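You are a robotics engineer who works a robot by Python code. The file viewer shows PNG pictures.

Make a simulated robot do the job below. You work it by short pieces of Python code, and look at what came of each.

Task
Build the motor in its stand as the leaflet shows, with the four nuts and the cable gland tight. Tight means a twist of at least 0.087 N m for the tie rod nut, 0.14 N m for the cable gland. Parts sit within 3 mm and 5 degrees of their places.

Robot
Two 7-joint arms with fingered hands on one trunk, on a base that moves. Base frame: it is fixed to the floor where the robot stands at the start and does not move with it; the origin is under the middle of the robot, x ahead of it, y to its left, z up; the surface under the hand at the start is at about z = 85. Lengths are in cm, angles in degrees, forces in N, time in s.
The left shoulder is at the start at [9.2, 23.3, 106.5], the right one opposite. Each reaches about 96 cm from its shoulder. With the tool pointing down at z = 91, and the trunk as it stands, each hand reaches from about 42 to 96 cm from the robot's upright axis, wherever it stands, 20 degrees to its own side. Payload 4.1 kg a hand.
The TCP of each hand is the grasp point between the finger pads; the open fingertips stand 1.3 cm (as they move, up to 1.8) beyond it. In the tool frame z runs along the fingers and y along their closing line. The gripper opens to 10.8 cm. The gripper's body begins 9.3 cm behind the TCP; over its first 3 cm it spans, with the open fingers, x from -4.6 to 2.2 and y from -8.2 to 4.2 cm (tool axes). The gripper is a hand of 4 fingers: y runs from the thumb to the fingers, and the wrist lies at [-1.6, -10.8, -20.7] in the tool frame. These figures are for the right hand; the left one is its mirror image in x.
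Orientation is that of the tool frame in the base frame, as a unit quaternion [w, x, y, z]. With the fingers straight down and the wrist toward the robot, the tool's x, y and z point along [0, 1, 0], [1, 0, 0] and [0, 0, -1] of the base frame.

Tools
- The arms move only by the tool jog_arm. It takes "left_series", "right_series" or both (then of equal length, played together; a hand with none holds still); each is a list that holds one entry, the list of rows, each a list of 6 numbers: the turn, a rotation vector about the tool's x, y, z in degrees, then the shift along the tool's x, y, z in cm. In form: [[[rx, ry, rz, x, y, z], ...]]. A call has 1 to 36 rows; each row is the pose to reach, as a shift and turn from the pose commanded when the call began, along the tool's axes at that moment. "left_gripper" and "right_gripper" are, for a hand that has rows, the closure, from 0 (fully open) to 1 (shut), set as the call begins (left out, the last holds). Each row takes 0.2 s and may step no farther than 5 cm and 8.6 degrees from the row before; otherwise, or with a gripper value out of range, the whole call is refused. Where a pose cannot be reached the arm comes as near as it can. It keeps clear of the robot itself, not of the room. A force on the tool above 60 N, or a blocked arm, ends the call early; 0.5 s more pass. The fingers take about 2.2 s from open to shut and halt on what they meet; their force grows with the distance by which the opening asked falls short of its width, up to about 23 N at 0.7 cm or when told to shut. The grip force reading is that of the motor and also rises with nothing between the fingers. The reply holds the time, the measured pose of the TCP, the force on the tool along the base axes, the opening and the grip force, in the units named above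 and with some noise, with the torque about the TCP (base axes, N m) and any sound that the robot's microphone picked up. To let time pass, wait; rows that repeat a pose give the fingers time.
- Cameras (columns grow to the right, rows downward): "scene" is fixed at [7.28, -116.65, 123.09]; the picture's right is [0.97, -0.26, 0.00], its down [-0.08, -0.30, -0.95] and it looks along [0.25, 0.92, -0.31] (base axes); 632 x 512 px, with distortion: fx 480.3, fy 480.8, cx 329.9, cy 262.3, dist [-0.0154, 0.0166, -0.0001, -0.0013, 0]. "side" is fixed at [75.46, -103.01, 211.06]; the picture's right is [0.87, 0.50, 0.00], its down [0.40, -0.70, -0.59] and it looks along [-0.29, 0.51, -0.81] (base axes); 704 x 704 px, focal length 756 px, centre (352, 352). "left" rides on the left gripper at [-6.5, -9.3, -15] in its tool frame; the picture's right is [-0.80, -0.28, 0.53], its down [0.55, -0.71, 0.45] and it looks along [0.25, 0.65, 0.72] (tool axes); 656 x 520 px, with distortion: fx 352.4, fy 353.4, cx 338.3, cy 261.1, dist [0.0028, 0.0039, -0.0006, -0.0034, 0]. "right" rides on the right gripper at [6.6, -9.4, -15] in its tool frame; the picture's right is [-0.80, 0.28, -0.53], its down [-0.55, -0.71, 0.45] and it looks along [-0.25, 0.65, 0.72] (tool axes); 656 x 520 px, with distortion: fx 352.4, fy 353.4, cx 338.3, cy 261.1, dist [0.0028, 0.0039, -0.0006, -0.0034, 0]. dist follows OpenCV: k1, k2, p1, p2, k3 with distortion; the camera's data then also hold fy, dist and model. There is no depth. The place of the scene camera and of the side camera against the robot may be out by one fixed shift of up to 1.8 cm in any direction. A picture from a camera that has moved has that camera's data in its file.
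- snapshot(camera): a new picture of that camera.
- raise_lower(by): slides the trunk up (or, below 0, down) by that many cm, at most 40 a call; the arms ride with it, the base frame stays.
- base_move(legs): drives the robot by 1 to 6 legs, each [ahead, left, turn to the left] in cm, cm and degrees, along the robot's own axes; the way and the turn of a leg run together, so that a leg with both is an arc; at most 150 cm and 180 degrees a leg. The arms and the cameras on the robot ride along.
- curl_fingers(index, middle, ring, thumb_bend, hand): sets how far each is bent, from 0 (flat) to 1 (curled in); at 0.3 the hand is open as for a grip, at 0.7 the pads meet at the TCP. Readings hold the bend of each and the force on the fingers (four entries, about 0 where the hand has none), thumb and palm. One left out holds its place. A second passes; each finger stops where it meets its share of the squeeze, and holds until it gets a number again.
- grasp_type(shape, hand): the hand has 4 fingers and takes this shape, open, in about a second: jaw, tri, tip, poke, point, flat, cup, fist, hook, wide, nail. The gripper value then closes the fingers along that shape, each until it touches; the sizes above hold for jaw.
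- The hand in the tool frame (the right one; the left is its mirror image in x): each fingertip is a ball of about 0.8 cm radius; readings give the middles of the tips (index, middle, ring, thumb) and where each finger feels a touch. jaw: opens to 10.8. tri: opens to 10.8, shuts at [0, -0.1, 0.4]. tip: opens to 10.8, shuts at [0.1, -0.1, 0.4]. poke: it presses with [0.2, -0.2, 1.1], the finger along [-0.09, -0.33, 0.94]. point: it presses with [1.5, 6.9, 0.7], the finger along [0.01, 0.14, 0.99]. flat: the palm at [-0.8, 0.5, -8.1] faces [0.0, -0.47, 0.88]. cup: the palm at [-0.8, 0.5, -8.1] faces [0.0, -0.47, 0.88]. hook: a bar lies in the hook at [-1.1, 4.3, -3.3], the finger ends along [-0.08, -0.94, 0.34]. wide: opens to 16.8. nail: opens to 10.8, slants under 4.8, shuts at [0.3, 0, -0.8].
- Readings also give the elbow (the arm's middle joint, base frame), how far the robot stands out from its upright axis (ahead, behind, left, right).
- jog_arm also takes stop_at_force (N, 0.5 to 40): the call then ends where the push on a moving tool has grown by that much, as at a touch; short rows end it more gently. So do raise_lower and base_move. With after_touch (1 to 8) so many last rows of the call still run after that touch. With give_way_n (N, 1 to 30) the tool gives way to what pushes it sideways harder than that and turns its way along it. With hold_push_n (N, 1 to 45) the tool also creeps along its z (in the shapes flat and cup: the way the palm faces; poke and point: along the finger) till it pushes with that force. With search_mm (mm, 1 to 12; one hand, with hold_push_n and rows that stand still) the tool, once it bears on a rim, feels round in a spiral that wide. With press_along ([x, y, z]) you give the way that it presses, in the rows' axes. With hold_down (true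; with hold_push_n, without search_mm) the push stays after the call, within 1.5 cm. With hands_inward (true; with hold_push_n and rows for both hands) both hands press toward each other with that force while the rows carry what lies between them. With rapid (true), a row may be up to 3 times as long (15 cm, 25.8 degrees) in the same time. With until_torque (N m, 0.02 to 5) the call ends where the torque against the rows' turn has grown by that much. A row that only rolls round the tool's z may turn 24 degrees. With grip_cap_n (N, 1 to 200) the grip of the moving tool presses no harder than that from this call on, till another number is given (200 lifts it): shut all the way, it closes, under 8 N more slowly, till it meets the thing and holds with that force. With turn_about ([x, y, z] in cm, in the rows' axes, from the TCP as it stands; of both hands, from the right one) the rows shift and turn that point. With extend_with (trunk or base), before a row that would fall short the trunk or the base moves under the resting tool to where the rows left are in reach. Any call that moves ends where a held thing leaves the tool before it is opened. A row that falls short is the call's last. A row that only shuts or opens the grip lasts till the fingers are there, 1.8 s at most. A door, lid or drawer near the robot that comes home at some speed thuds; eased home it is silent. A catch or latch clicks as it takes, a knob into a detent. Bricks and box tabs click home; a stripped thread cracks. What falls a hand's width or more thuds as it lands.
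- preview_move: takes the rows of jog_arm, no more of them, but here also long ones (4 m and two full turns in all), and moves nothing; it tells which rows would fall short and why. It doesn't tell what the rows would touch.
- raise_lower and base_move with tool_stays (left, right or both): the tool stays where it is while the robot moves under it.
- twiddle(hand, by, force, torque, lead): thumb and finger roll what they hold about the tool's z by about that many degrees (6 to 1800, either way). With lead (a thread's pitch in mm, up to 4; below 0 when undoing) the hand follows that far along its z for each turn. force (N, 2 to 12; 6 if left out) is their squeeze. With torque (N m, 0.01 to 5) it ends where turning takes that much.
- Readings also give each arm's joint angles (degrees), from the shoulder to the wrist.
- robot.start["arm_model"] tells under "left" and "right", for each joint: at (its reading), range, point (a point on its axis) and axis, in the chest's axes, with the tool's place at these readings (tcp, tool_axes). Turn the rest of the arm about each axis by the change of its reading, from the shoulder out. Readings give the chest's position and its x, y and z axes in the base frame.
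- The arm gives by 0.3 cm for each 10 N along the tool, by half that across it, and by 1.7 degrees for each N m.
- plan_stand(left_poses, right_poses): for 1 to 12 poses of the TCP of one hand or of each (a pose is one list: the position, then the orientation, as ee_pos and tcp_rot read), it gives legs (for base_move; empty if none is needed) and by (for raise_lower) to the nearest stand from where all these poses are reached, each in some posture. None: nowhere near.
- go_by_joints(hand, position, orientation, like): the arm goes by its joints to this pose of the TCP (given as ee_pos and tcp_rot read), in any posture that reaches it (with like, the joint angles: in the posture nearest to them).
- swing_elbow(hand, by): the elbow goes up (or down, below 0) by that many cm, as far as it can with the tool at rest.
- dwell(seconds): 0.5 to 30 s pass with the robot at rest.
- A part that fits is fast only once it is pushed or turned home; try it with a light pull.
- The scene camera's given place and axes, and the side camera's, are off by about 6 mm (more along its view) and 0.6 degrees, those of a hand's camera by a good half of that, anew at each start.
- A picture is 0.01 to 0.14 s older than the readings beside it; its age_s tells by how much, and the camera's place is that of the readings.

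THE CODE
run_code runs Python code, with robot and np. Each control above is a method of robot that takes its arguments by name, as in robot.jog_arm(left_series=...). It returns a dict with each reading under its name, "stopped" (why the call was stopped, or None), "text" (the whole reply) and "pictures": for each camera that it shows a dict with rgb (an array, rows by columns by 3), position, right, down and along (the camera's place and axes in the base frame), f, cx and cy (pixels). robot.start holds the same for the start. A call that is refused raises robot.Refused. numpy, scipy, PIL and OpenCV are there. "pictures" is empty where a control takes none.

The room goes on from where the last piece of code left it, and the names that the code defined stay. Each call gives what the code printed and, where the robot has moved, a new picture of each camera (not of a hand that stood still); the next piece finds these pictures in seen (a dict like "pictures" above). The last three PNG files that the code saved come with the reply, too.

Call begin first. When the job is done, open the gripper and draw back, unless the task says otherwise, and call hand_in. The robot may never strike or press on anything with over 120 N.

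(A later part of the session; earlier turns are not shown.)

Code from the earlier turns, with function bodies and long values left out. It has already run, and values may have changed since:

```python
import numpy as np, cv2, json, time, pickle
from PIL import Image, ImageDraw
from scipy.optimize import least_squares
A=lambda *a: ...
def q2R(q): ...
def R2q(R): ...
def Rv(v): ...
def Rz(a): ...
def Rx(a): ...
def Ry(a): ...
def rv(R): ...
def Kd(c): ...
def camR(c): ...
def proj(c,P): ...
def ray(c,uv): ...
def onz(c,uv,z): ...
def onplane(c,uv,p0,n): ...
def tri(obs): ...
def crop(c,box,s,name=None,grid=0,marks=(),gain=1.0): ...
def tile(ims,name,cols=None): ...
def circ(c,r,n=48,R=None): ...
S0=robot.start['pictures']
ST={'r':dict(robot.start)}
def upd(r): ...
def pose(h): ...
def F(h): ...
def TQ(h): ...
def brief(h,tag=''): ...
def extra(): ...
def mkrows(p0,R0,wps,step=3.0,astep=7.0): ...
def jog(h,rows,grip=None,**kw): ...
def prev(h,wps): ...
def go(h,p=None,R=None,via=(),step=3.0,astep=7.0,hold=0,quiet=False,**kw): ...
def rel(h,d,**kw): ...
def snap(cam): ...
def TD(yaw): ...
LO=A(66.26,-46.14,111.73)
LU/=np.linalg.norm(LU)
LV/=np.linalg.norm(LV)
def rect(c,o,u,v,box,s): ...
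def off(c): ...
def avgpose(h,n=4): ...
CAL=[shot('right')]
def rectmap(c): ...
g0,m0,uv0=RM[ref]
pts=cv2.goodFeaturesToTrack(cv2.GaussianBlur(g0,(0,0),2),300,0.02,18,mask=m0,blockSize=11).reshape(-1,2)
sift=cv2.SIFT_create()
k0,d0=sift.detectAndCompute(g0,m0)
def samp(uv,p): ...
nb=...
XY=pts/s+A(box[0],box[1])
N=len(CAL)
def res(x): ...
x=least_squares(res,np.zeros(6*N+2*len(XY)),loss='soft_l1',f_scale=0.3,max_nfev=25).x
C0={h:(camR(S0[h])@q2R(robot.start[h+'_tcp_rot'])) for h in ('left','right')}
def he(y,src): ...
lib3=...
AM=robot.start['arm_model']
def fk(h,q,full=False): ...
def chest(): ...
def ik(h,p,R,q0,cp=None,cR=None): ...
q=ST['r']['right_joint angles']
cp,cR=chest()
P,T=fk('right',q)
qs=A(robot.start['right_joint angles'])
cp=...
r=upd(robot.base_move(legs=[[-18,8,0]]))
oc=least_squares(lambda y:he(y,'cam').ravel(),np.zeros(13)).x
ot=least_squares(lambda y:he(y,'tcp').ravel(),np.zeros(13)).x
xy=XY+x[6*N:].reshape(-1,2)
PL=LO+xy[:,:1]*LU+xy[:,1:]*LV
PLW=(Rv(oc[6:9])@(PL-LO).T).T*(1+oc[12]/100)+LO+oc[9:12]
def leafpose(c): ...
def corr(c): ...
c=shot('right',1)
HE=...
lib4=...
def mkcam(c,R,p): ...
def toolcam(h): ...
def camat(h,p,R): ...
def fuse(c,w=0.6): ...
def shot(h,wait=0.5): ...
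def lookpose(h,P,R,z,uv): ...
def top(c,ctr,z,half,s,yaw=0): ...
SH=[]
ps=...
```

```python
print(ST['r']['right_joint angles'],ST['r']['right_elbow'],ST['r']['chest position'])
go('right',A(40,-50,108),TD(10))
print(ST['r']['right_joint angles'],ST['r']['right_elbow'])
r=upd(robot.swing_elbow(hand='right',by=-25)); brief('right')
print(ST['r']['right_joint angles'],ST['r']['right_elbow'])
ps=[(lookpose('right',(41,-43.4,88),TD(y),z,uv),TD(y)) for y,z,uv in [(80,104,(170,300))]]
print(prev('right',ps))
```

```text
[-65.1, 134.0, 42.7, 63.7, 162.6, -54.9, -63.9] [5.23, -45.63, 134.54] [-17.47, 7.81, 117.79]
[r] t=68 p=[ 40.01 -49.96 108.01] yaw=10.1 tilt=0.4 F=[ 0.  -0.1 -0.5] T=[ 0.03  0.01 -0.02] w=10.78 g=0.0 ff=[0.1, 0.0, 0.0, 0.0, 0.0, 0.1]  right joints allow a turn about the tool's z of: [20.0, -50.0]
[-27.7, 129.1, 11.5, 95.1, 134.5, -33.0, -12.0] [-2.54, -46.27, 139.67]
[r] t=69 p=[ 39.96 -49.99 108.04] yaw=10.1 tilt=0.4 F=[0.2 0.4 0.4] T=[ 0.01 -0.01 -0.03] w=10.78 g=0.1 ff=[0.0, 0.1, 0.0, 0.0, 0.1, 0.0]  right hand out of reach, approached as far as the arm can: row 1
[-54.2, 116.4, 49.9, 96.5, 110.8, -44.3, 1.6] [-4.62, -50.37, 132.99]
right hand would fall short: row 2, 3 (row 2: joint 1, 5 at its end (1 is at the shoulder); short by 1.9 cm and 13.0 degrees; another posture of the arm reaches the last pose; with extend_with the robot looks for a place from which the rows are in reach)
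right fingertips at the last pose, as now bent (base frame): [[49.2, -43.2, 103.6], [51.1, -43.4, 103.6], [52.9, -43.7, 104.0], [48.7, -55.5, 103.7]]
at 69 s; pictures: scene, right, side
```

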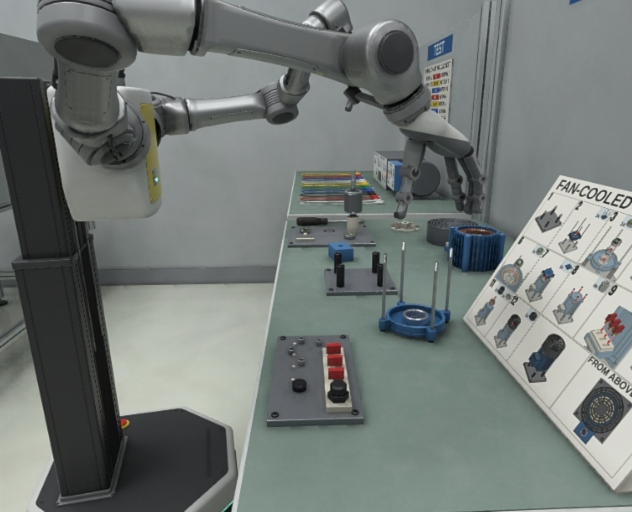

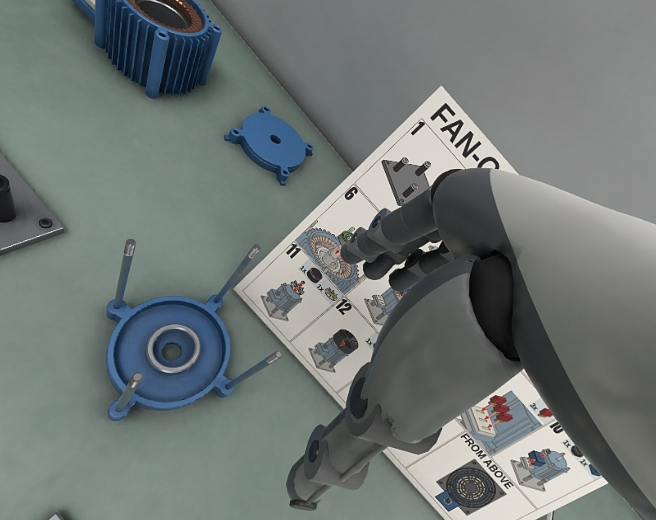

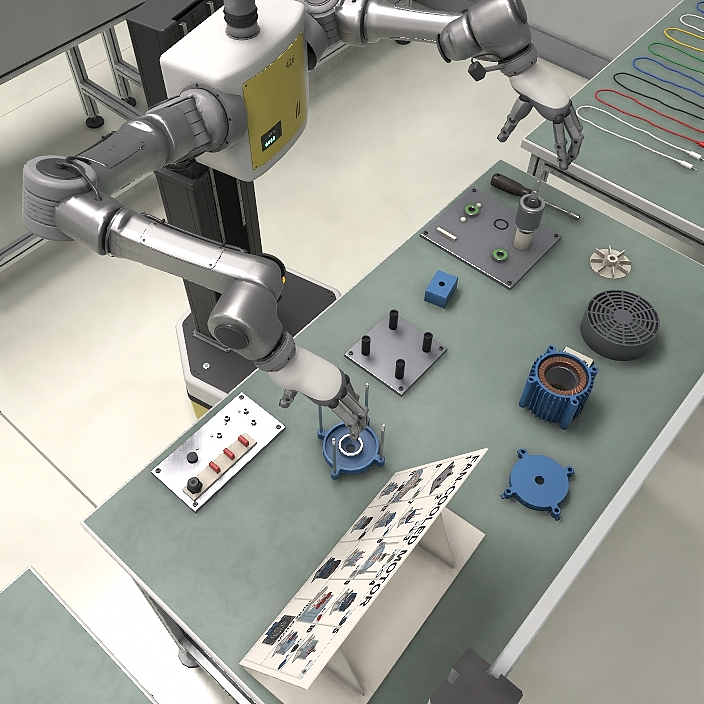

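```python
lib5=r'''
def margin(h,q):
    rg=A(AM[h]['range']); return float(np.min(np.minimum(q-rg[:,0],rg[:,1]-q)))
def postures(h,p,R,n=40,cp=None,seed=0):
    rg=A(AM[h]['range']); rs=np.random.RandomState(seed); out=[]
    c0,cR=chest(); cp=c0 if cp is None else cp
    for i in range(n):
        q,e=ik(h,p,R,rg[:,0]+(rg[:,1]-rg[:,0])*rs.uniform(.15,.85,7),cp,cR)
        if e<0.1: out.append((margin(h,q),q,cR@fk(h,q,True)[2][3]+cp))
    out.sort(key=lambda a:-a[0]); return out
def gj(h,p,R,like=None):
    kw={} if like is None else dict(like=[float(x) for x in like])
    r=upd(robot.go_by_joints(hand=h,position=[float(x) for x in p],orientation=R2q(R),**kw)); brief(h); print('  q',r[h+'_joint angles'],'elbow',r[h+'_elbow']); return r
'''
open('lib5.py','w').write(lib5); exec(lib5)
for y in (-30,10,60):
    print('yaw',y)
    for m,q,e in postures('right',A(40,-35,108),TD(y),30)[:9]: print(round(m),q.round(0),e.round(0))
```

```text
yaw -30
37 [ 100.   94.  -93.  107. -105.   71. -113.] [  3. -50. 133.]
37 [  95.   94.  -86.  107. -105.   72. -113.] [  3. -50. 132.]
27 [ 122.   92. -120.  106. -102.   63. -111.] [  3. -48. 137.]
20 [  47.   81.  -21.  106. -117.   95. -123.] [  5. -51. 119.]
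19 [-46. 128.  42. 122.  71. -59.  91.] [  0. -46. 138.]
16 [-40. 131.  34. 122.  72. -56.  93.] [  0. -45. 139.]
14 [-52. 127.  49. 122.  70. -62.  90.] [  0. -47. 136.]
14 [  81.   -9.   66.  108.  -57. -100.  -36.] [ 27.  -3. 111.]
14 [  81.   -9.   66.  108.  -57. -100.  -36.] [ 27.  -3. 111.]
yaw 10
23 [ 29.  77.  -6. 121.  74. -83.  31.] [  2. -52. 113.]
23 [ 30.  83. -10. 121.  76. -77.  33.] [  1. -53. 116.]
23 [ 31.  86. -14. 121.  77. -73.  33.] [  0. -53. 118.]
23 [ 34.  89. -19. 121.  79. -69.  34.] [ -0. -53. 120.]
22 [115.   3. 120. 122. 112.  89.  67.] [ 26.  -5. 133.]
15 [-27. 132.  17. 118.  98. -27.  35.] [ -2. -45. 141.]
9 [132.  16. 138. 122. 104.  65.  60.] [ 21.  -9. 144.]
9 [-57. 120.  56. 116.  88. -43.  36.] [ -3. -49. 134.]
7 [  96.   -0.   89.  102.  -56. -108.  -82.] [ 28.  -6. 122.]
yaw 60
51 [ 79.  93. -83.  84. -42.  64. 116.] [  3. -51. 128.]
42 [ 49.  88. -30. 102. 117. -73. -33.] [  3. -52. 122.]
41 [ 63.  93. -50. 102. 123. -67. -37.] [  2. -52. 126.]
37 [ 44.  84. -21. 102. 113. -78. -31.] [  4. -52. 119.]
32 [ 40.  79. -13. 102. 109. -83. -28.] [  5. -52. 116.]
27 [ 38.  75.  -7. 102. 106. -88. -27.] [  5. -51. 114.]
27 [ 106.   93. -120.   86.  -31.   57.  108.] [  3. -50. 133.]
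22 [ 37.  71.  -2. 102. 102. -93. -26.] [  7. -50. 112.]
14 [  37.   63.    5.  102.   97. -101.  -24.] [  9. -48. 108.]
at 69 s; pictures: none, as the robot has not moved
```

```python
go('right',A(32,-46,118),TD(10))
QR=[35,80,-15,110,90,-80,0]
gj('right',A(34,-38,116),TD(30),QR)
SD=[]
ps=[(lookpose('right',(38.2,-19,87),TD(y),z,uv),TD(y)) for y,z,uv in [(90,104,(170,300)),(45,103,(170,300)),(0,103,(170,300))]]
ps=[(lookpose('right',(41,-43.4,88),TD(85),105,(170,300)),TD(85))]+ps
print([p for p,_ in ps]); print(prev('right',ps))
```

```text
[r] t=71 p=[ 32.29 -46.21 117.79] yaw=10.0 tilt=0.2 F=[-0.2 -0.4  0.5] T=[-0.01  0.   -0.06] w=10.78 g=0.1 ff=[0.1, 0.0, 0.0, 0.0, 0.1, 0.1]  right joints allow a turn about the tool's z of: [170.0, -110.0]
[r] t=74 p=[ 34.02 -37.86 115.98] yaw=29.9 tilt=0.2 F=[ 0.6 -0.1  0.7] T=[ 0.01 -0.01  0.04] w=10.78 g=0.1 ff=[0.1, 0.0, 0.0, 0.1, 0.0, 0.0]  
  q [18.1, 95.7, 10.5, 115.6, 106.1, -74.8, 3.9] elbow [-5.28, -53.42, 123.26]
[array([ 49.43, -48.94, 105.  ]), array([ 47.08, -23.78, 104.  ]), array([ 41.36, -28.31, 103.  ]), array([ 33.85, -27.81, 103.  ])]
right hand would fall short: row 3 (row 3: joint 6 at its end (1 is at the shoulder); short by 1.0 cm and 2.0 degrees; another posture of the arm reaches the last pose; with extend_with the robot looks for a place from which the rows are in reach)
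right fingertips at the last pose, as now bent (base frame): [[39.9, -27.1, 102.6], [40.0, -29.0, 102.6], [40.0, -30.8, 103.0], [27.7, -28.7, 102.8]]
at 74 s; pictures: scene, right, side
```

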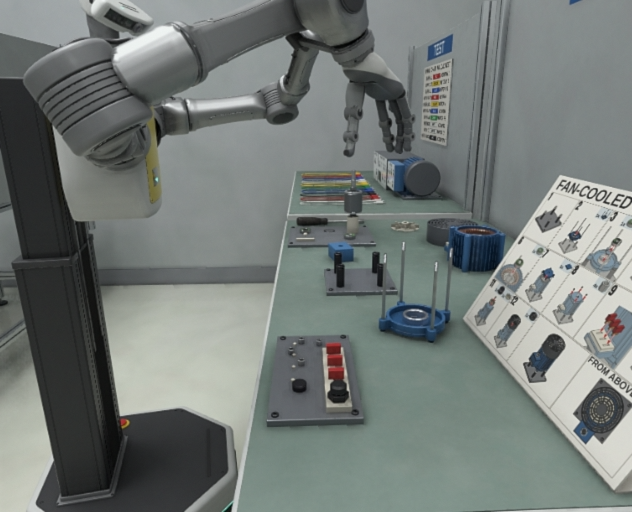

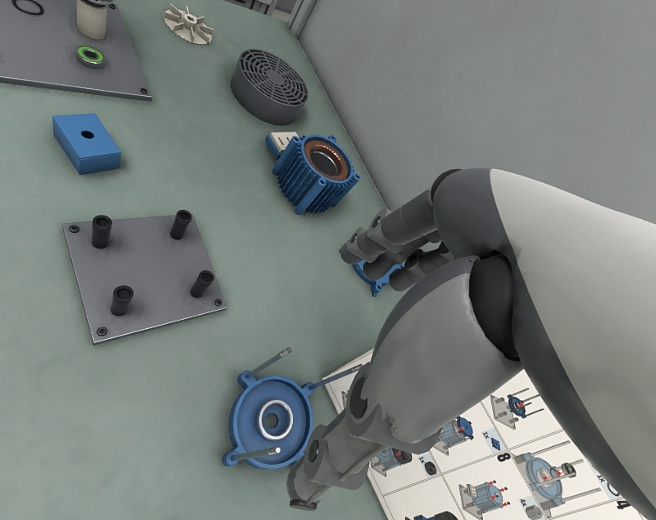

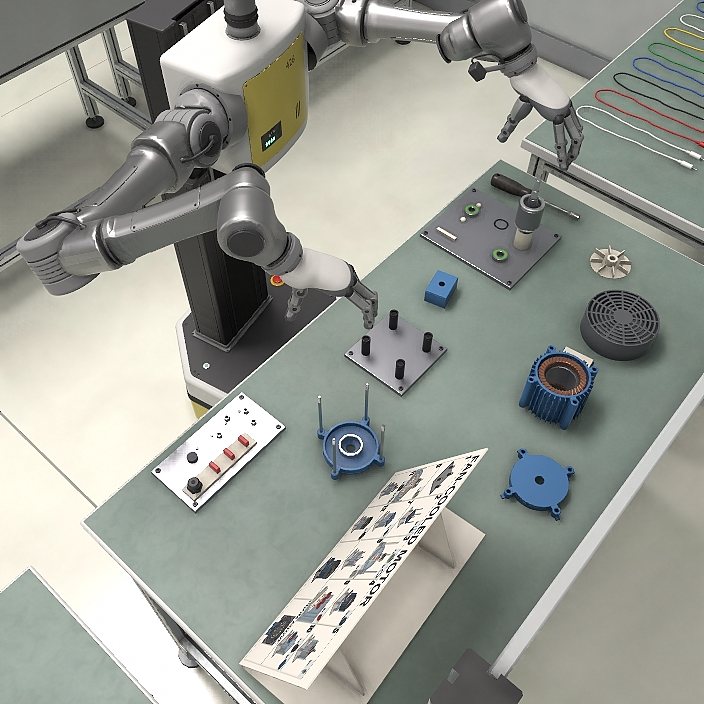

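```python
go('right',*ps[3]); SD.append(shot('right'))
go('right',*ps[2]); SD.append(shot('right')); print(ST['r']['right_joint angles'])
go('right',*ps[1]); SD.append(shot('right')); print(ST['r']['right_joint angles'])
go('right',A(47,-46,105),TD(85)); SH.append(shot('right')); print(ST['r']['right_joint angles'])
tile([crop(c,(20,150,340,460),2.5,grid=50,gain=1.5) for c in SD+[SH[-1]]],'a.png',2)
```

```text
[r] t=76 p=[ 33.8  -27.97 102.93] yaw=-0.2 tilt=0.5 F=[-0.8  0.6  0. ] T=[-0.03  0.    0.  ] w=10.78 g=0.0 ff=[0.1, 0.0, 0.0, 0.0, 0.0, 0.1]  right joints allow a turn about the tool's z of: [100.0, -230.0]
[r] t=79 p=[ 41.4  -28.34 103.18] yaw=45.0 tilt=0.2 F=[-0.4  0.2  0.2] T=[-0.03 -0.02  0.02] w=10.78 g=0.1 ff=[0.1, 0.0, 0.1, 0.0, 0.1, 0.0]  right joints allow a turn about the tool's z of: [160.0, -170.0]
[37.9, 78.1, -20.7, 116.2, 92.3, -69.4, -2.3]
[r] t=81 p=[ 47.07 -23.82 103.91] yaw=89.9 tilt=0.1 F=[ 0.3  0.  -0.1] T=[ 0.02 -0.02  0.01] w=10.78 g=0.1 ff=[0.0, 0.0, 0.1, 0.1, 0.0, 0.0]  right joints allow a turn about the tool's z of: [210.0, -120.0]
[58.0, 59.5, -26.9, 87.8, 108.2, -95.0, -49.6]
[r] t=84 p=[ 46.93 -45.98 105.1 ] yaw=85.0 tilt=0.4 F=[-0.8  0.5 -0.1] T=[ 0.   -0.02  0.  ] w=10.78 g=0.0 ff=[0.0, 0.1, 0.1, 0.1, 0.1, 0.1]  right joints allow a turn about the tool's z of: [250.0, -10.0]
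[64.0, 65.6, -26.1, 52.8, 105.0, -109.7, -76.8]
at 85 s; pictures: scene, right, side, a.png
```

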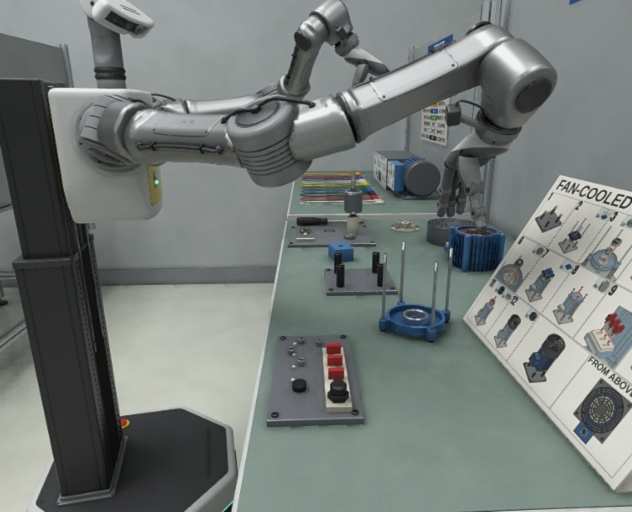

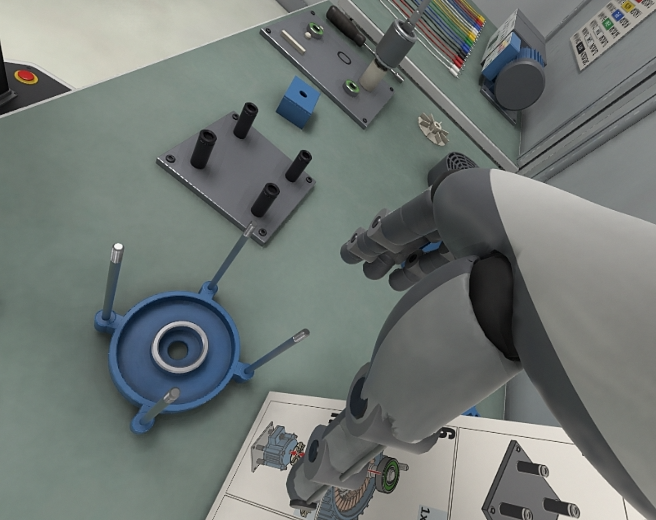

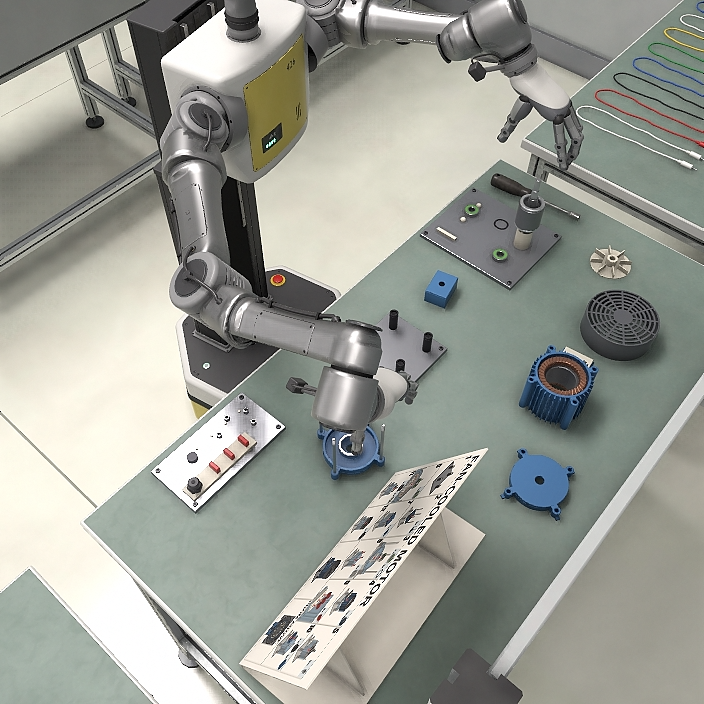

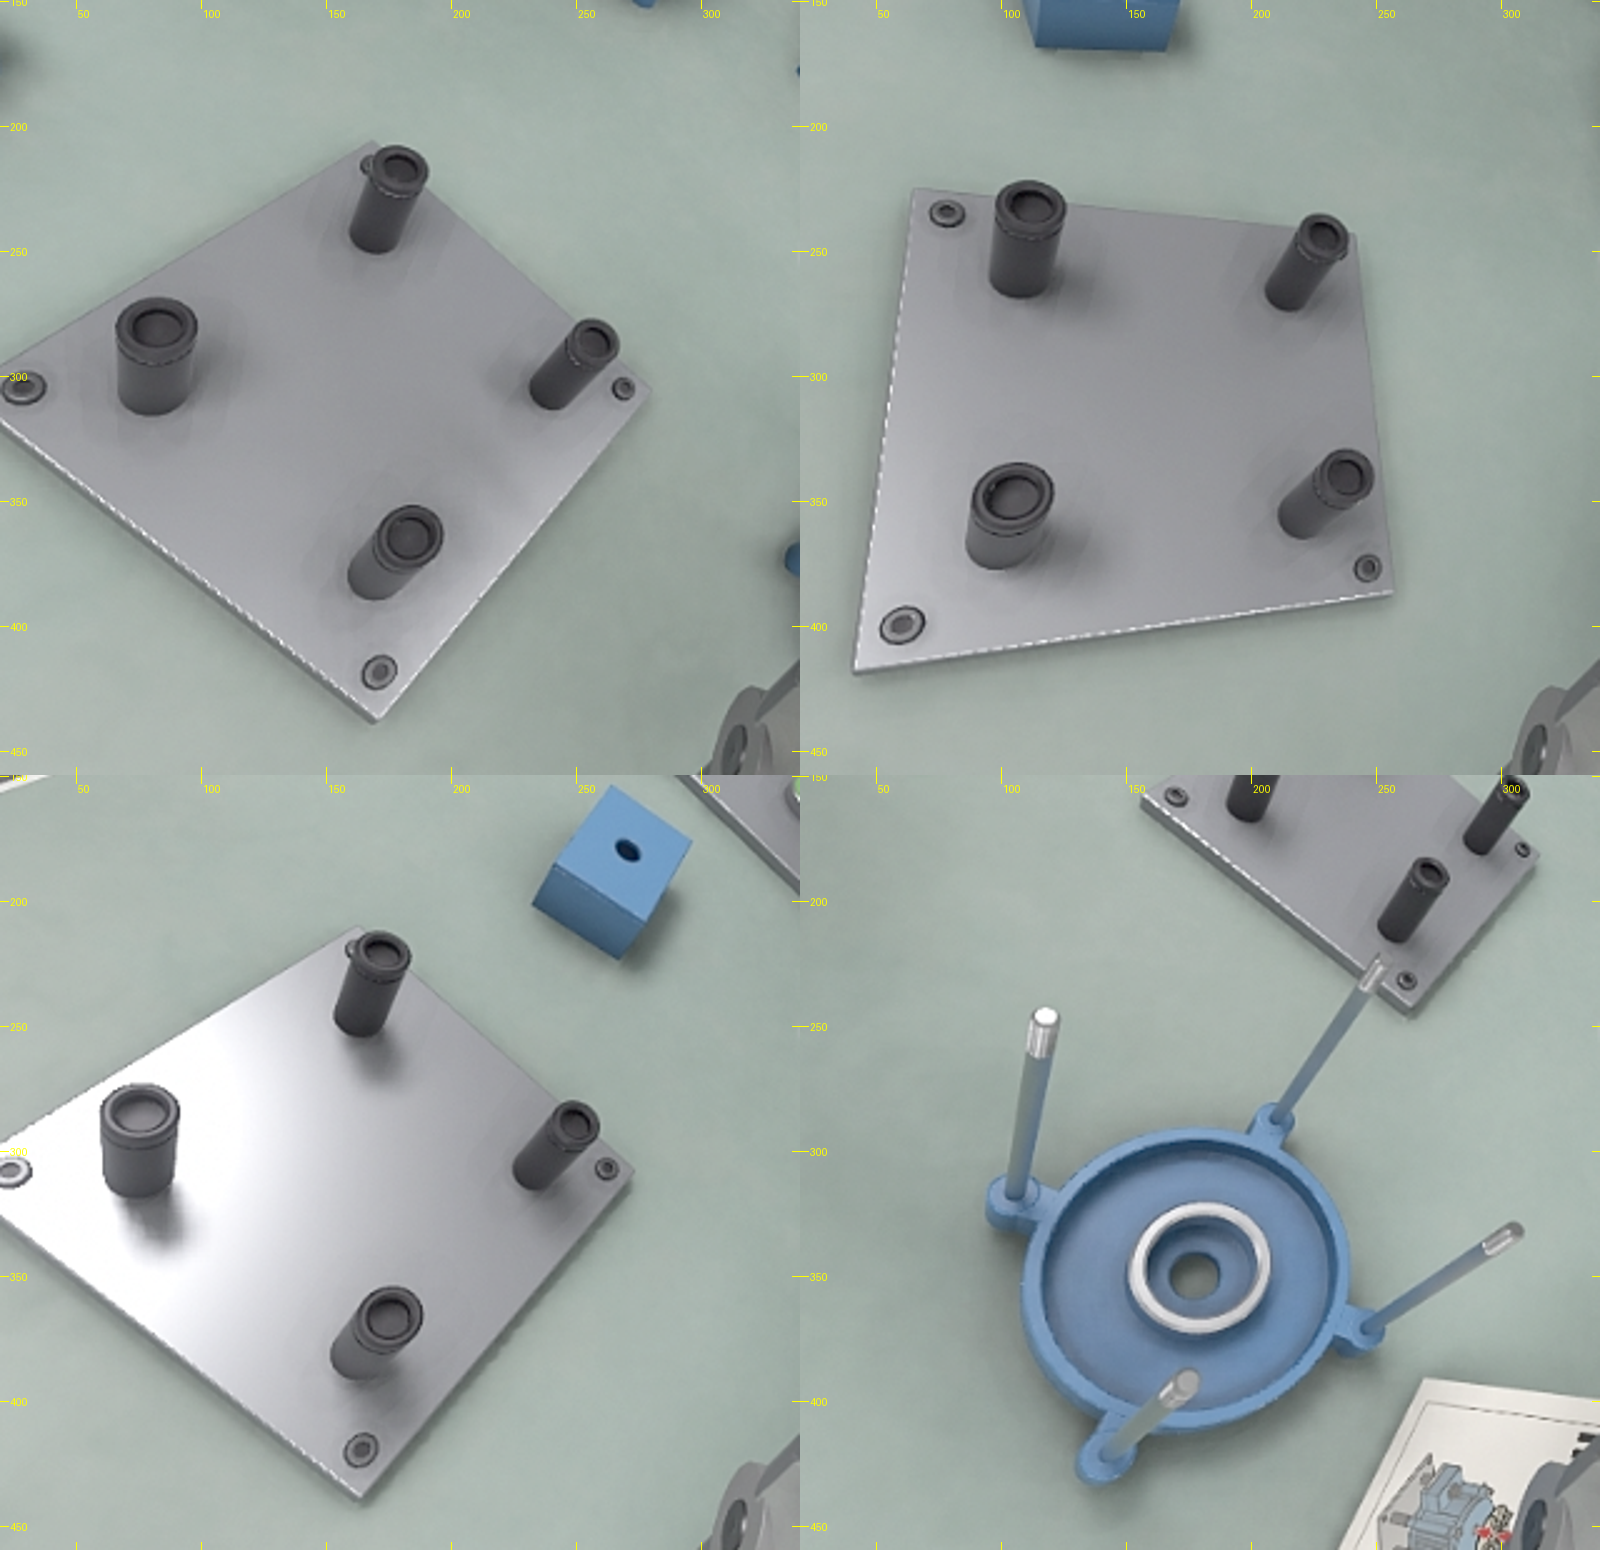

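```python
def px(X,Y,x0,y0,s): return (x0+X/s-.5,y0+Y/s-.5)
f=lambda X,Y:px(X,Y,20,150,2.5)
P={}
for n,l in dict(FL=[(156.5,325.5),(231,205),(382,179)],BL=[(400,168),(523,235),(576,348)],BR=[(595,341),(546,475),(393,538)],FR=[(413,534),(214,494),(141,335)],sFL=[(22,387),(146,213),None],sBR=[(623,388),(567,567),(361,674)],sFR=[(379,671),(102,624),(10,396)]).items():
    P[n],e=tri([(c,f(*p)) for c,p in zip(SD,l) if p]); print(n,P[n],e)
ctr=np.mean([P[k] for k in ('FL','BL','BR','FR')],0); print(ctr)
for k in ('FL','BL','BR','FR'): d=P[k]-ctr; print(k,np.hypot(*d[:2]),np.degrees(np.arctan2(d[1],d[0])))
g=lambda X,Y,i:px(X-544*i,Y,0,100,1.6)
for n,l in dict(seat=[(249,368),(816,323),(1365,334),(400,492)],hole=[(247,375),(812,332),(1360,341),(394,501)],r1=[(97,217),(790,88),(1360,99),(245,242)],r2=[(329,138),(991,172),(1550,198),(580,187)],r3=[(459,300),(962,343),(1498,366),(714,455)],r4=[(271,436),(700,272),(1243,271),(385,607)]).items():
    pass
pp=dict(seat=[(249,368),(816,323),(1365,334),(400,492)],hole=[(247,375),(812,332),(1360,341),(394,501)],
 rA=[(97,217),(790,88),(1360,99),(580,187)],rB=[(329,138),(991,172),(1550,198),(714,455)],rC=[(459,300),(962,343),(1498,366),(385,607)],rD=[(271,436),(700,272),(1243,271),(245,242)],
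 bA=[(101,348),(757,231),(1323,237),(476,343)],bB=[(277,265),(914,278),(1468,297),(566,557)],bC=[(371,384),(880,421),(1415,438),(313,680)],bD=[(221,498),(690,387),(1234,385),(216,420)])
for n,l in pp.items():
    P[n],e=tri([(SH[i],g(*l[i],i)) for i in range(3)]+[(SH[3],f(*l[3]))]); print(n,P[n],e)
c4=np.mean([P[k] for k in ('rA','rB','rC','rD')],0); print(c4)
for k in ('rA','rB','rC','rD'): d=P[k]-c4; print(k,np.hypot(*d[:2]),np.degrees(np.arctan2(d[1],d[0])))
```

```text
FL [ 34.8  -14.32  90.59] [0.59 0.85 0.84]
BL [ 43.4  -16.05  90.57] [0.25 0.44 0.23]
BR [ 41.66 -24.64  90.66] [0.37 0.49 0.89]
FR [ 33.08 -22.96  90.81] [0.43 0.84 0.37]
sFL [ 33.09 -11.86  86.24] [0.28 0.23]
sBR [ 43.32 -27.15  86.05] [0.23 0.35 0.46]
sFR [ 30.56 -24.59  86.13] [0.38 0.68 0.4 ]
[ 38.23 -19.49  90.66]
FL 6.210454226063801 123.57494426719016
BL 6.2107979004958045 33.674156342683226
BR 6.1789046646887185 -56.376442668985455
FR 6.216175096355351 -146.03510714575498
seat [ 41.33 -43.46  86.8 ] [0.1  0.62 0.54 0.13]
hole [ 41.31 -43.5   85.71] [0.36 0.25 0.83 0.53]
rA [ 41.06 -37.29  98.88] [0.45 0.82 1.02 0.09]
rB [ 47.58 -43.24  98.85] [0.15 0.82 0.85 1.26]
rC [ 41.57 -49.73  98.89] [0.49 0.85 0.34 1.36]
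rD [ 35.08 -43.76  98.96] [0.59 0.43 1.53 2.06]
bA [ 41.14 -37.21  86.86] [1.21 0.5  1.54 1.3 ]
bB [ 47.56 -43.32  87.1 ] [1.13 0.65 0.74 0.74]
bC [ 41.66 -49.78  86.8 ] [0.74 0.84 0.74 2.58]
bD [ 35.12 -43.82  86.68] [0.74 0.84 1.71 2.91]
[ 41.32 -43.51  98.89]
rA 6.224111109012046 92.42236936323111
rB 6.261765990092929 2.4367077205863557
rC 6.232497894116877 -87.7044886645609
rD 6.24797019765673 -177.64002990260522
at 85 s; pictures: none, as the robot has not moved
```

```python
lib6=r'''
from scipy.ndimage import map_coordinates, gaussian_filter
def _img(c):
    if '_f' not in c: c['_f']=gaussian_filter(255*(c['rgb']/255.)**0.7,(0.6,0.6,0))
    return c['_f']
def cpts(c,r,n=60,R=None,a0=0,a1=360):
    t=np.radians(np.linspace(a0,a1,n,endpoint=False))
    P=np.stack([r*np.cos(t),r*np.sin(t),0*t],1); T=np.stack([-np.sin(t),np.cos(t),0*t],1)
    if R is not None: P=P@R.T; T=T@R.T
    return A(c)+P,T
def lpts(a,b,n=20):
    a=A(a); b=A(b); t=np.linspace(0.05,0.95,n)[:,None]; return a+(b-a)*t, np.tile((b-a)/np.linalg.norm(b-a),(n,1))
def cyl(c,a,b,r,n=15):
    """the two outline lines of a cylinder as seen from camera c"""
    a=A(a); b=A(b); ax=(b-a)/np.linalg.norm(b-a); v=c['position']-a; v=v-ax*(v@ax); d=np.linalg.norm(v); v/=d; s=np.cross(ax,v)
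    k=r/d; return [lpts(a+r*(k*v+sg*np.sqrt(1-k*k)*s),b+r*(k*v+sg*np.sqrt(1-k*k)*s),n) for sg in (1,-1)]
def half(c,ctr,r,near=True,n=40,span=170,R=None):
    v=c['position']-A(ctr); v=v if R is None else R.T@v
    a=np.degrees(np.arctan2(v[1],v[0]))+(0 if near else 180)
    return cpts(ctr,r,n,R,a-span/2,a+span/2)
def edgefit(model,x0,cams,search=(4,2.5,1.5,1.5),prior=None,minG=3,mask=None,ret=False):
    x=A(x0).copy(); x00=x.copy()
    for sr in search:
        M=[]
        for i,c in enumerate(cams):
            cur=model(x,c); P=np.vstack([a for a,b in cur]); T=np.vstack([b for a,b in cur])
            u=proj(c,P); t=proj(c,P+T*0.01)-u; t/=np.linalg.norm(t,axis=1)[:,None]; n=np.stack([-t[:,1],t[:,0]],1)
            s=np.arange(-sr-.5,sr+.51,0.25); I=_img(c); pr=0
            for o in (-.7,0,.7):
                Q=u[:,None]+n[:,None]*s[None,:,None]+o*t[:,None]
                pr=pr+np.stack([map_coordinates(I[...,k],[Q[...,1],Q[...,0]],order=1,mode='nearest') for k in range(3)],-1)/3
            G=np.linalg.norm(pr[:,4:]-pr[:,:-4],axis=2); s2=s[2:-2]
            Gw=G*np.exp(-0.5*(s2/(sr*1.2))**2); k=np.clip(Gw.argmax(1),1,len(s2)-2); j=np.arange(len(k))
            a,b,d=G[j,k-1],G[j,k],G[j,k+1]; den=a-2*b+d
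            off=s2[k]+0.25*np.clip(0.5*(a-d)/np.where(abs(den)<1e-6,-1e-6,den),-1,1)
            H,W=c['rgb'].shape[:2]
            ok=(b>minG)&(abs(off)<sr-0.2)&(u[:,0]>3)&(u[:,0]<W-4)&(u[:,1]>3)&(u[:,1]<H-4)
            mk=c.get('mask')
            if mk is not None: ok&=mk[np.clip(u[:,1],0,H-1).astype(int),np.clip(u[:,0],0,W-1).astype(int)]==0
            M.append((u+n*off[:,None],n,ok*np.sqrt(np.clip(b/25,0,1))))
        def f(y):
            o=[(((proj(c,np.vstack([a for a,b in model(y,c)]))-m)*n).sum(1)*w) for c,(m,n,w) in zip(cams,M)]
            if prior is not None: o.append((y-x00)/A(prior)*0.3)
            return np.concatenate(o)
        o=least_squares(f,x,loss='cauchy',f_scale=0.35,max_nfev=20); x=o.x
    w=np.concatenate([m[2] for m in M]); r=o.fun[:len(w)][w>0]/w[w>0]
    info=f'used {int((w>0).sum())}/{len(w)} med {np.median(abs(r)):.2f}px in {np.mean(abs(r)<0.6):.2f}'
    return x,info
def over(c,model,x,s=4,pad=12,gain=1.3,box=None,grid=0):
    u=proj(c,np.vstack([a for a,b in model(x,c)]))
    if box is None: box=(*(u.min(0)-pad),*(u.max(0)+pad))
    return crop(c,box,s,marks=[u],gain=gain,grid=grid)
'''
open('lib6.py','w').write(lib6); exec(lib6)
def mseat(x,c): return [cpts((x[0],x[1],x[2]),x[3],40),cpts((x[0],x[1],x[2]),x[4],40)]
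xs_,inf=edgefit(mseat,[41.32,-43.5,86.8,1.85,1.5],SH); print(xs_,inf)
def mring(x,c): return [half(c,(x[0],x[1],x[2]),x[3],False),cpts((x[0],x[1],x[2]),x[4],80),half(c,(x[0],x[1],x[5]),x[3],True,span=120)]
xr,inf=edgefit(mring,[41.32,-43.5,86.7,4.85,4.4,85.4],SH); print(xr,inf)
tile([over(c,lambda x,c:mring(xr,c)+mseat(xs_,c),None,4) for c in (SH[0],SH[3])],'a.png')
crop(snap('scene'),(365,235,465,350),8,'b.png',grid=20);
```

```text
[ 41.32 -43.55  87.09   1.83   1.83] used 320/320 med 0.29px in 0.74
[ 41.36 -43.49  86.63   4.87   4.35  85.19] used 588/640 med 0.45px in 0.61
at 85 s; pictures: a.png, b.png
```

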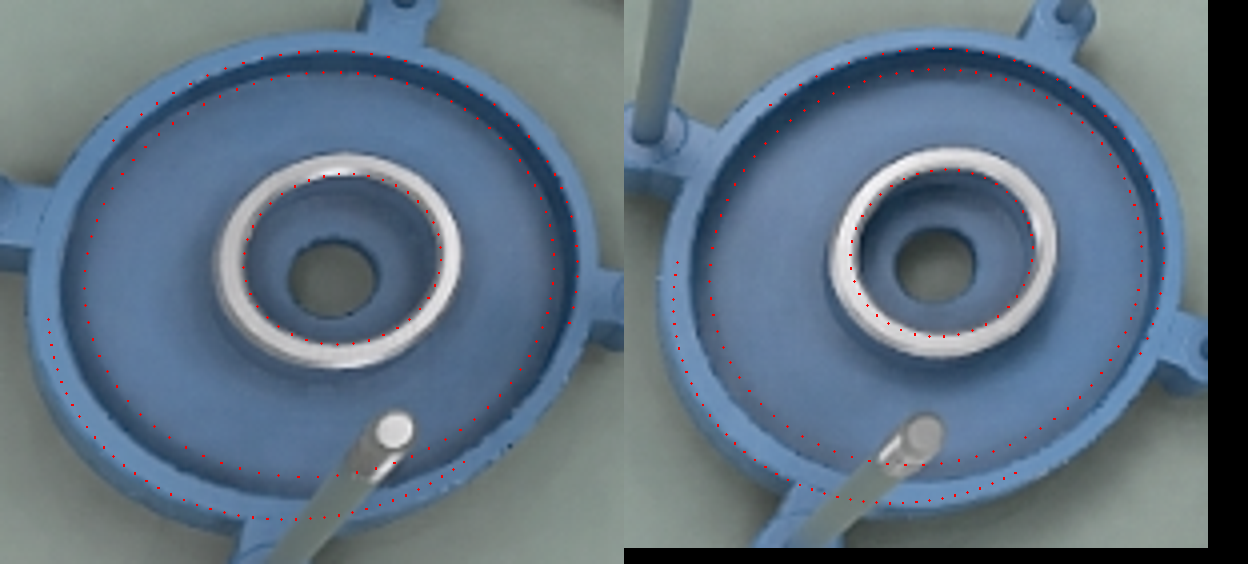

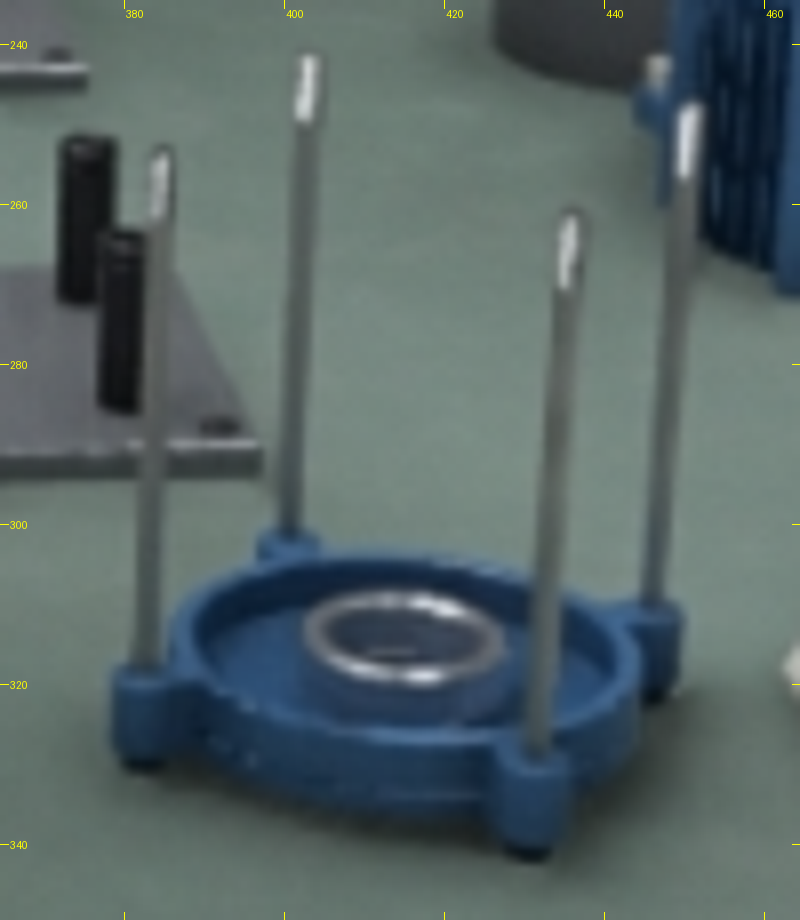

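```python
xs_,inf=edgefit(mseat,[41.32,-43.55,87.05,2.2,1.8],SH,search=(2,1.5,1.5)); print(xs_,inf)
xr,inf=edgefit(mring,[41.32,-43.55,86.9,5.3,4.8,85.4],SH,search=(2.5,1.5,1.5)); print(xr,inf)
def mrods(x,c):
    o=[]
    for k in range(4):
        d=Rz(x[2]+90*k)@A(x[3],0,0)+A(x[0],x[1],0); o+=cyl(c,d+A(0,0,88),d+A(0,0,97),x[4])
    return o
xq,inf=edgefit(mrods,[41.32,-43.52,2.4,6.22,0.3],SH,search=(2,1.5,1.5)); print(xq,inf)
def mposts(x,c):
    o=[]
    for k in range(4):
        d=Rz(x[2]+90*k)@A(x[3],0,0)+A(x[0],x[1],0); o+=cyl(c,d+A(0,0,86.5),d+A(0,0,90),x[4],10)+[half(c,d+A(0,0,x[5]),x[4],False,12),cpts(d+A(0,0,x[5]),x[6],16),half(c,d+A(0,0,x[7]),x[4],True,10,140)]
    return o
xp,inf=edgefit(mposts,[38.23,-19.49,33.7,6.2,0.85,90.66,0.55,86],SD,search=(2,1.5,1.5),minG=2); print(xp,inf)
tile([over(SH[0],lambda x,c:mring(xr,c)+mseat(xs_,c),None,4),over(SD[1],mposts,xp,3,gain=1.8)],'a.png')
```

```text
[ 41.34 -43.54  87.05   2.26   1.83] used 316/320 med 0.39px in 0.70
[ 41.33 -43.52  86.92   5.23   4.77  85.18] used 594/640 med 0.27px in 0.80
[ 41.33 -43.54   2.31   6.26   0.28] used 459/480 med 0.31px in 0.80
[ 38.24 -19.52  33.54   6.22   0.88  90.59   0.58  86.02] used 671/696 med 0.25px in 0.86
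at 85 s; pictures: a.png
```

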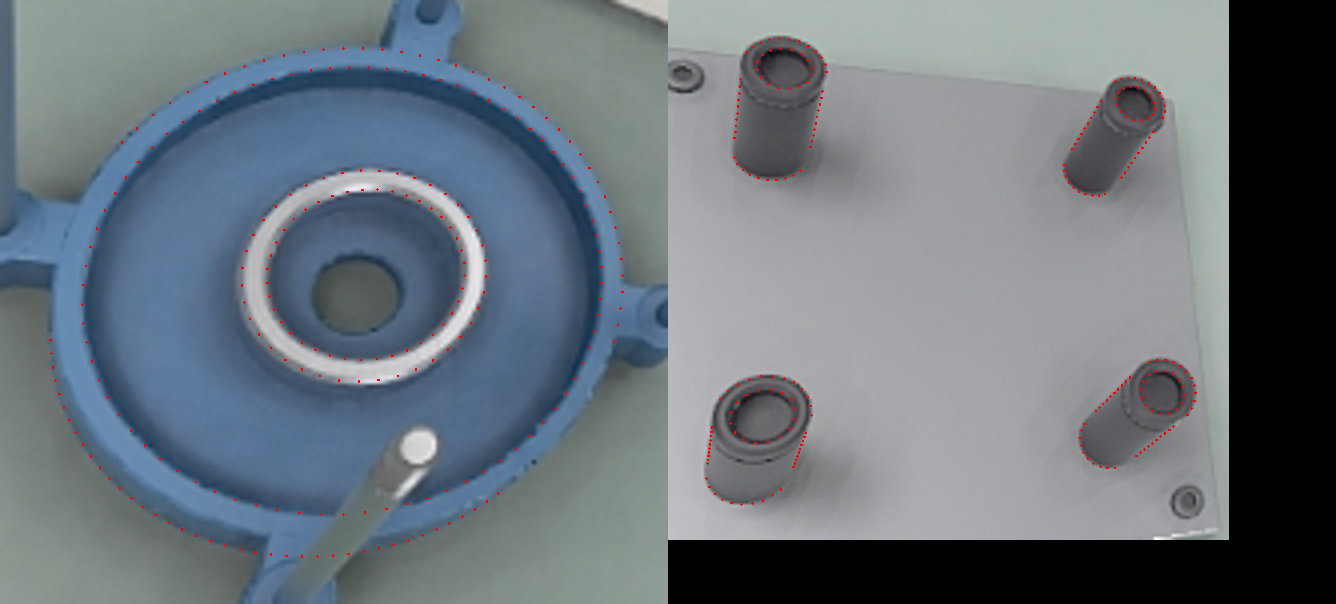

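```python
T1=[]
ps=[(lookpose('right',P_,TD(y),z,uv),TD(y)) for P_,y,z,uv in [((19.5,-54,86),20,95,(170,300)),((19.5,-54,86),-30,95,(170,300)),((19.5,-54,86),-75,96,(170,300))]]
print([p for p,_ in ps]); 
go('right',A(36,-52,106),TD(40))
print(prev('right',[(A(22,-60,104),TD(20))]+ps))
go('right',*ps[0],via=[(A(22,-60,104),TD(20))]); T1.append(shot('right'))
for p,R in ps[1:]:
    go('right',p,R); T1.append(shot('right')); print(ST['r']['right_joint angles'])
tile([crop(c,(0,110,340,520),2.2,grid=50,gain=1.3) for c in T1[:2]],'a.png',2)
```

```text
[array([ 21.11, -62.26,  95.  ]), array([ 14.21, -60.54,  95.  ]), array([ 10.95, -54.48,  96.  ])]
[r] t=87 p=[ 35.85 -51.94 105.98] yaw=39.9 tilt=0.3 F=[ 0.5 -0.1 -0.2] T=[ 0.   -0.01  0.03] w=10.78 g=0.1 ff=[0.0, 0.1, 0.1, 0.0, 0.0, 0.0]  right joints allow a turn about the tool's z of: [190.0, -60.0]
every row is in reach
right fingertips at the last pose, as now bent (base frame): [[13.5, -60.3, 95.7], [11.7, -60.8, 95.7], [9.9, -61.3, 96.1], [8.8, -48.9, 95.9]]
[r] t=90 p=[ 21.27 -62.45  95.15] yaw=20.1 tilt=0.1 F=[-0.4 -0.4  0.1] T=[-0.01 -0.01 -0.01] w=10.78 g=0.0 ff=[0.0, 0.0, 0.0, 0.0, 0.1, 0.0]  right joints allow a turn about the tool's z of: [60.0, -150.0]
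[r] t=93 p=[ 14.21 -60.52  94.97] yaw=-30.2 tilt=0.5 F=[ 0.   0.7 -0.9] T=[ 0.02  0.01 -0.01] w=10.78 g=0.1 ff=[0.0, 0.0, 0.0, 0.1, 0.0, 0.0]  right joints allow a turn about the tool's z of: [10.0, -10.0]
[-12.0, 142.2, -50.1, 123.8, 148.8, 14.2, -3.6]
[r] t=95 p=[ 13.42 -59.11  95.24] yaw=-39.6 tilt=0.1 F=[ 0.4 -0.1  0.3] T=[ 0.    0.01 -0.02] w=10.78 g=0.0 ff=[0.0, 0.1, 0.0, 0.0, 0.0, 0.1]  right hand out of reach, approached as far as the arm can: row 2 (row 2: joint 2, 5 at its end (1 is at the shoulder); short by 0.5 cm and 3.0 degrees) | right joints allow a turn about the tool's z of: [0.0, -20.0]
[-18.4, 146.6, -45.3, 126.0, 163.7, 17.2, -4.8]
at 95 s; pictures: scene, right, side, a.png
```

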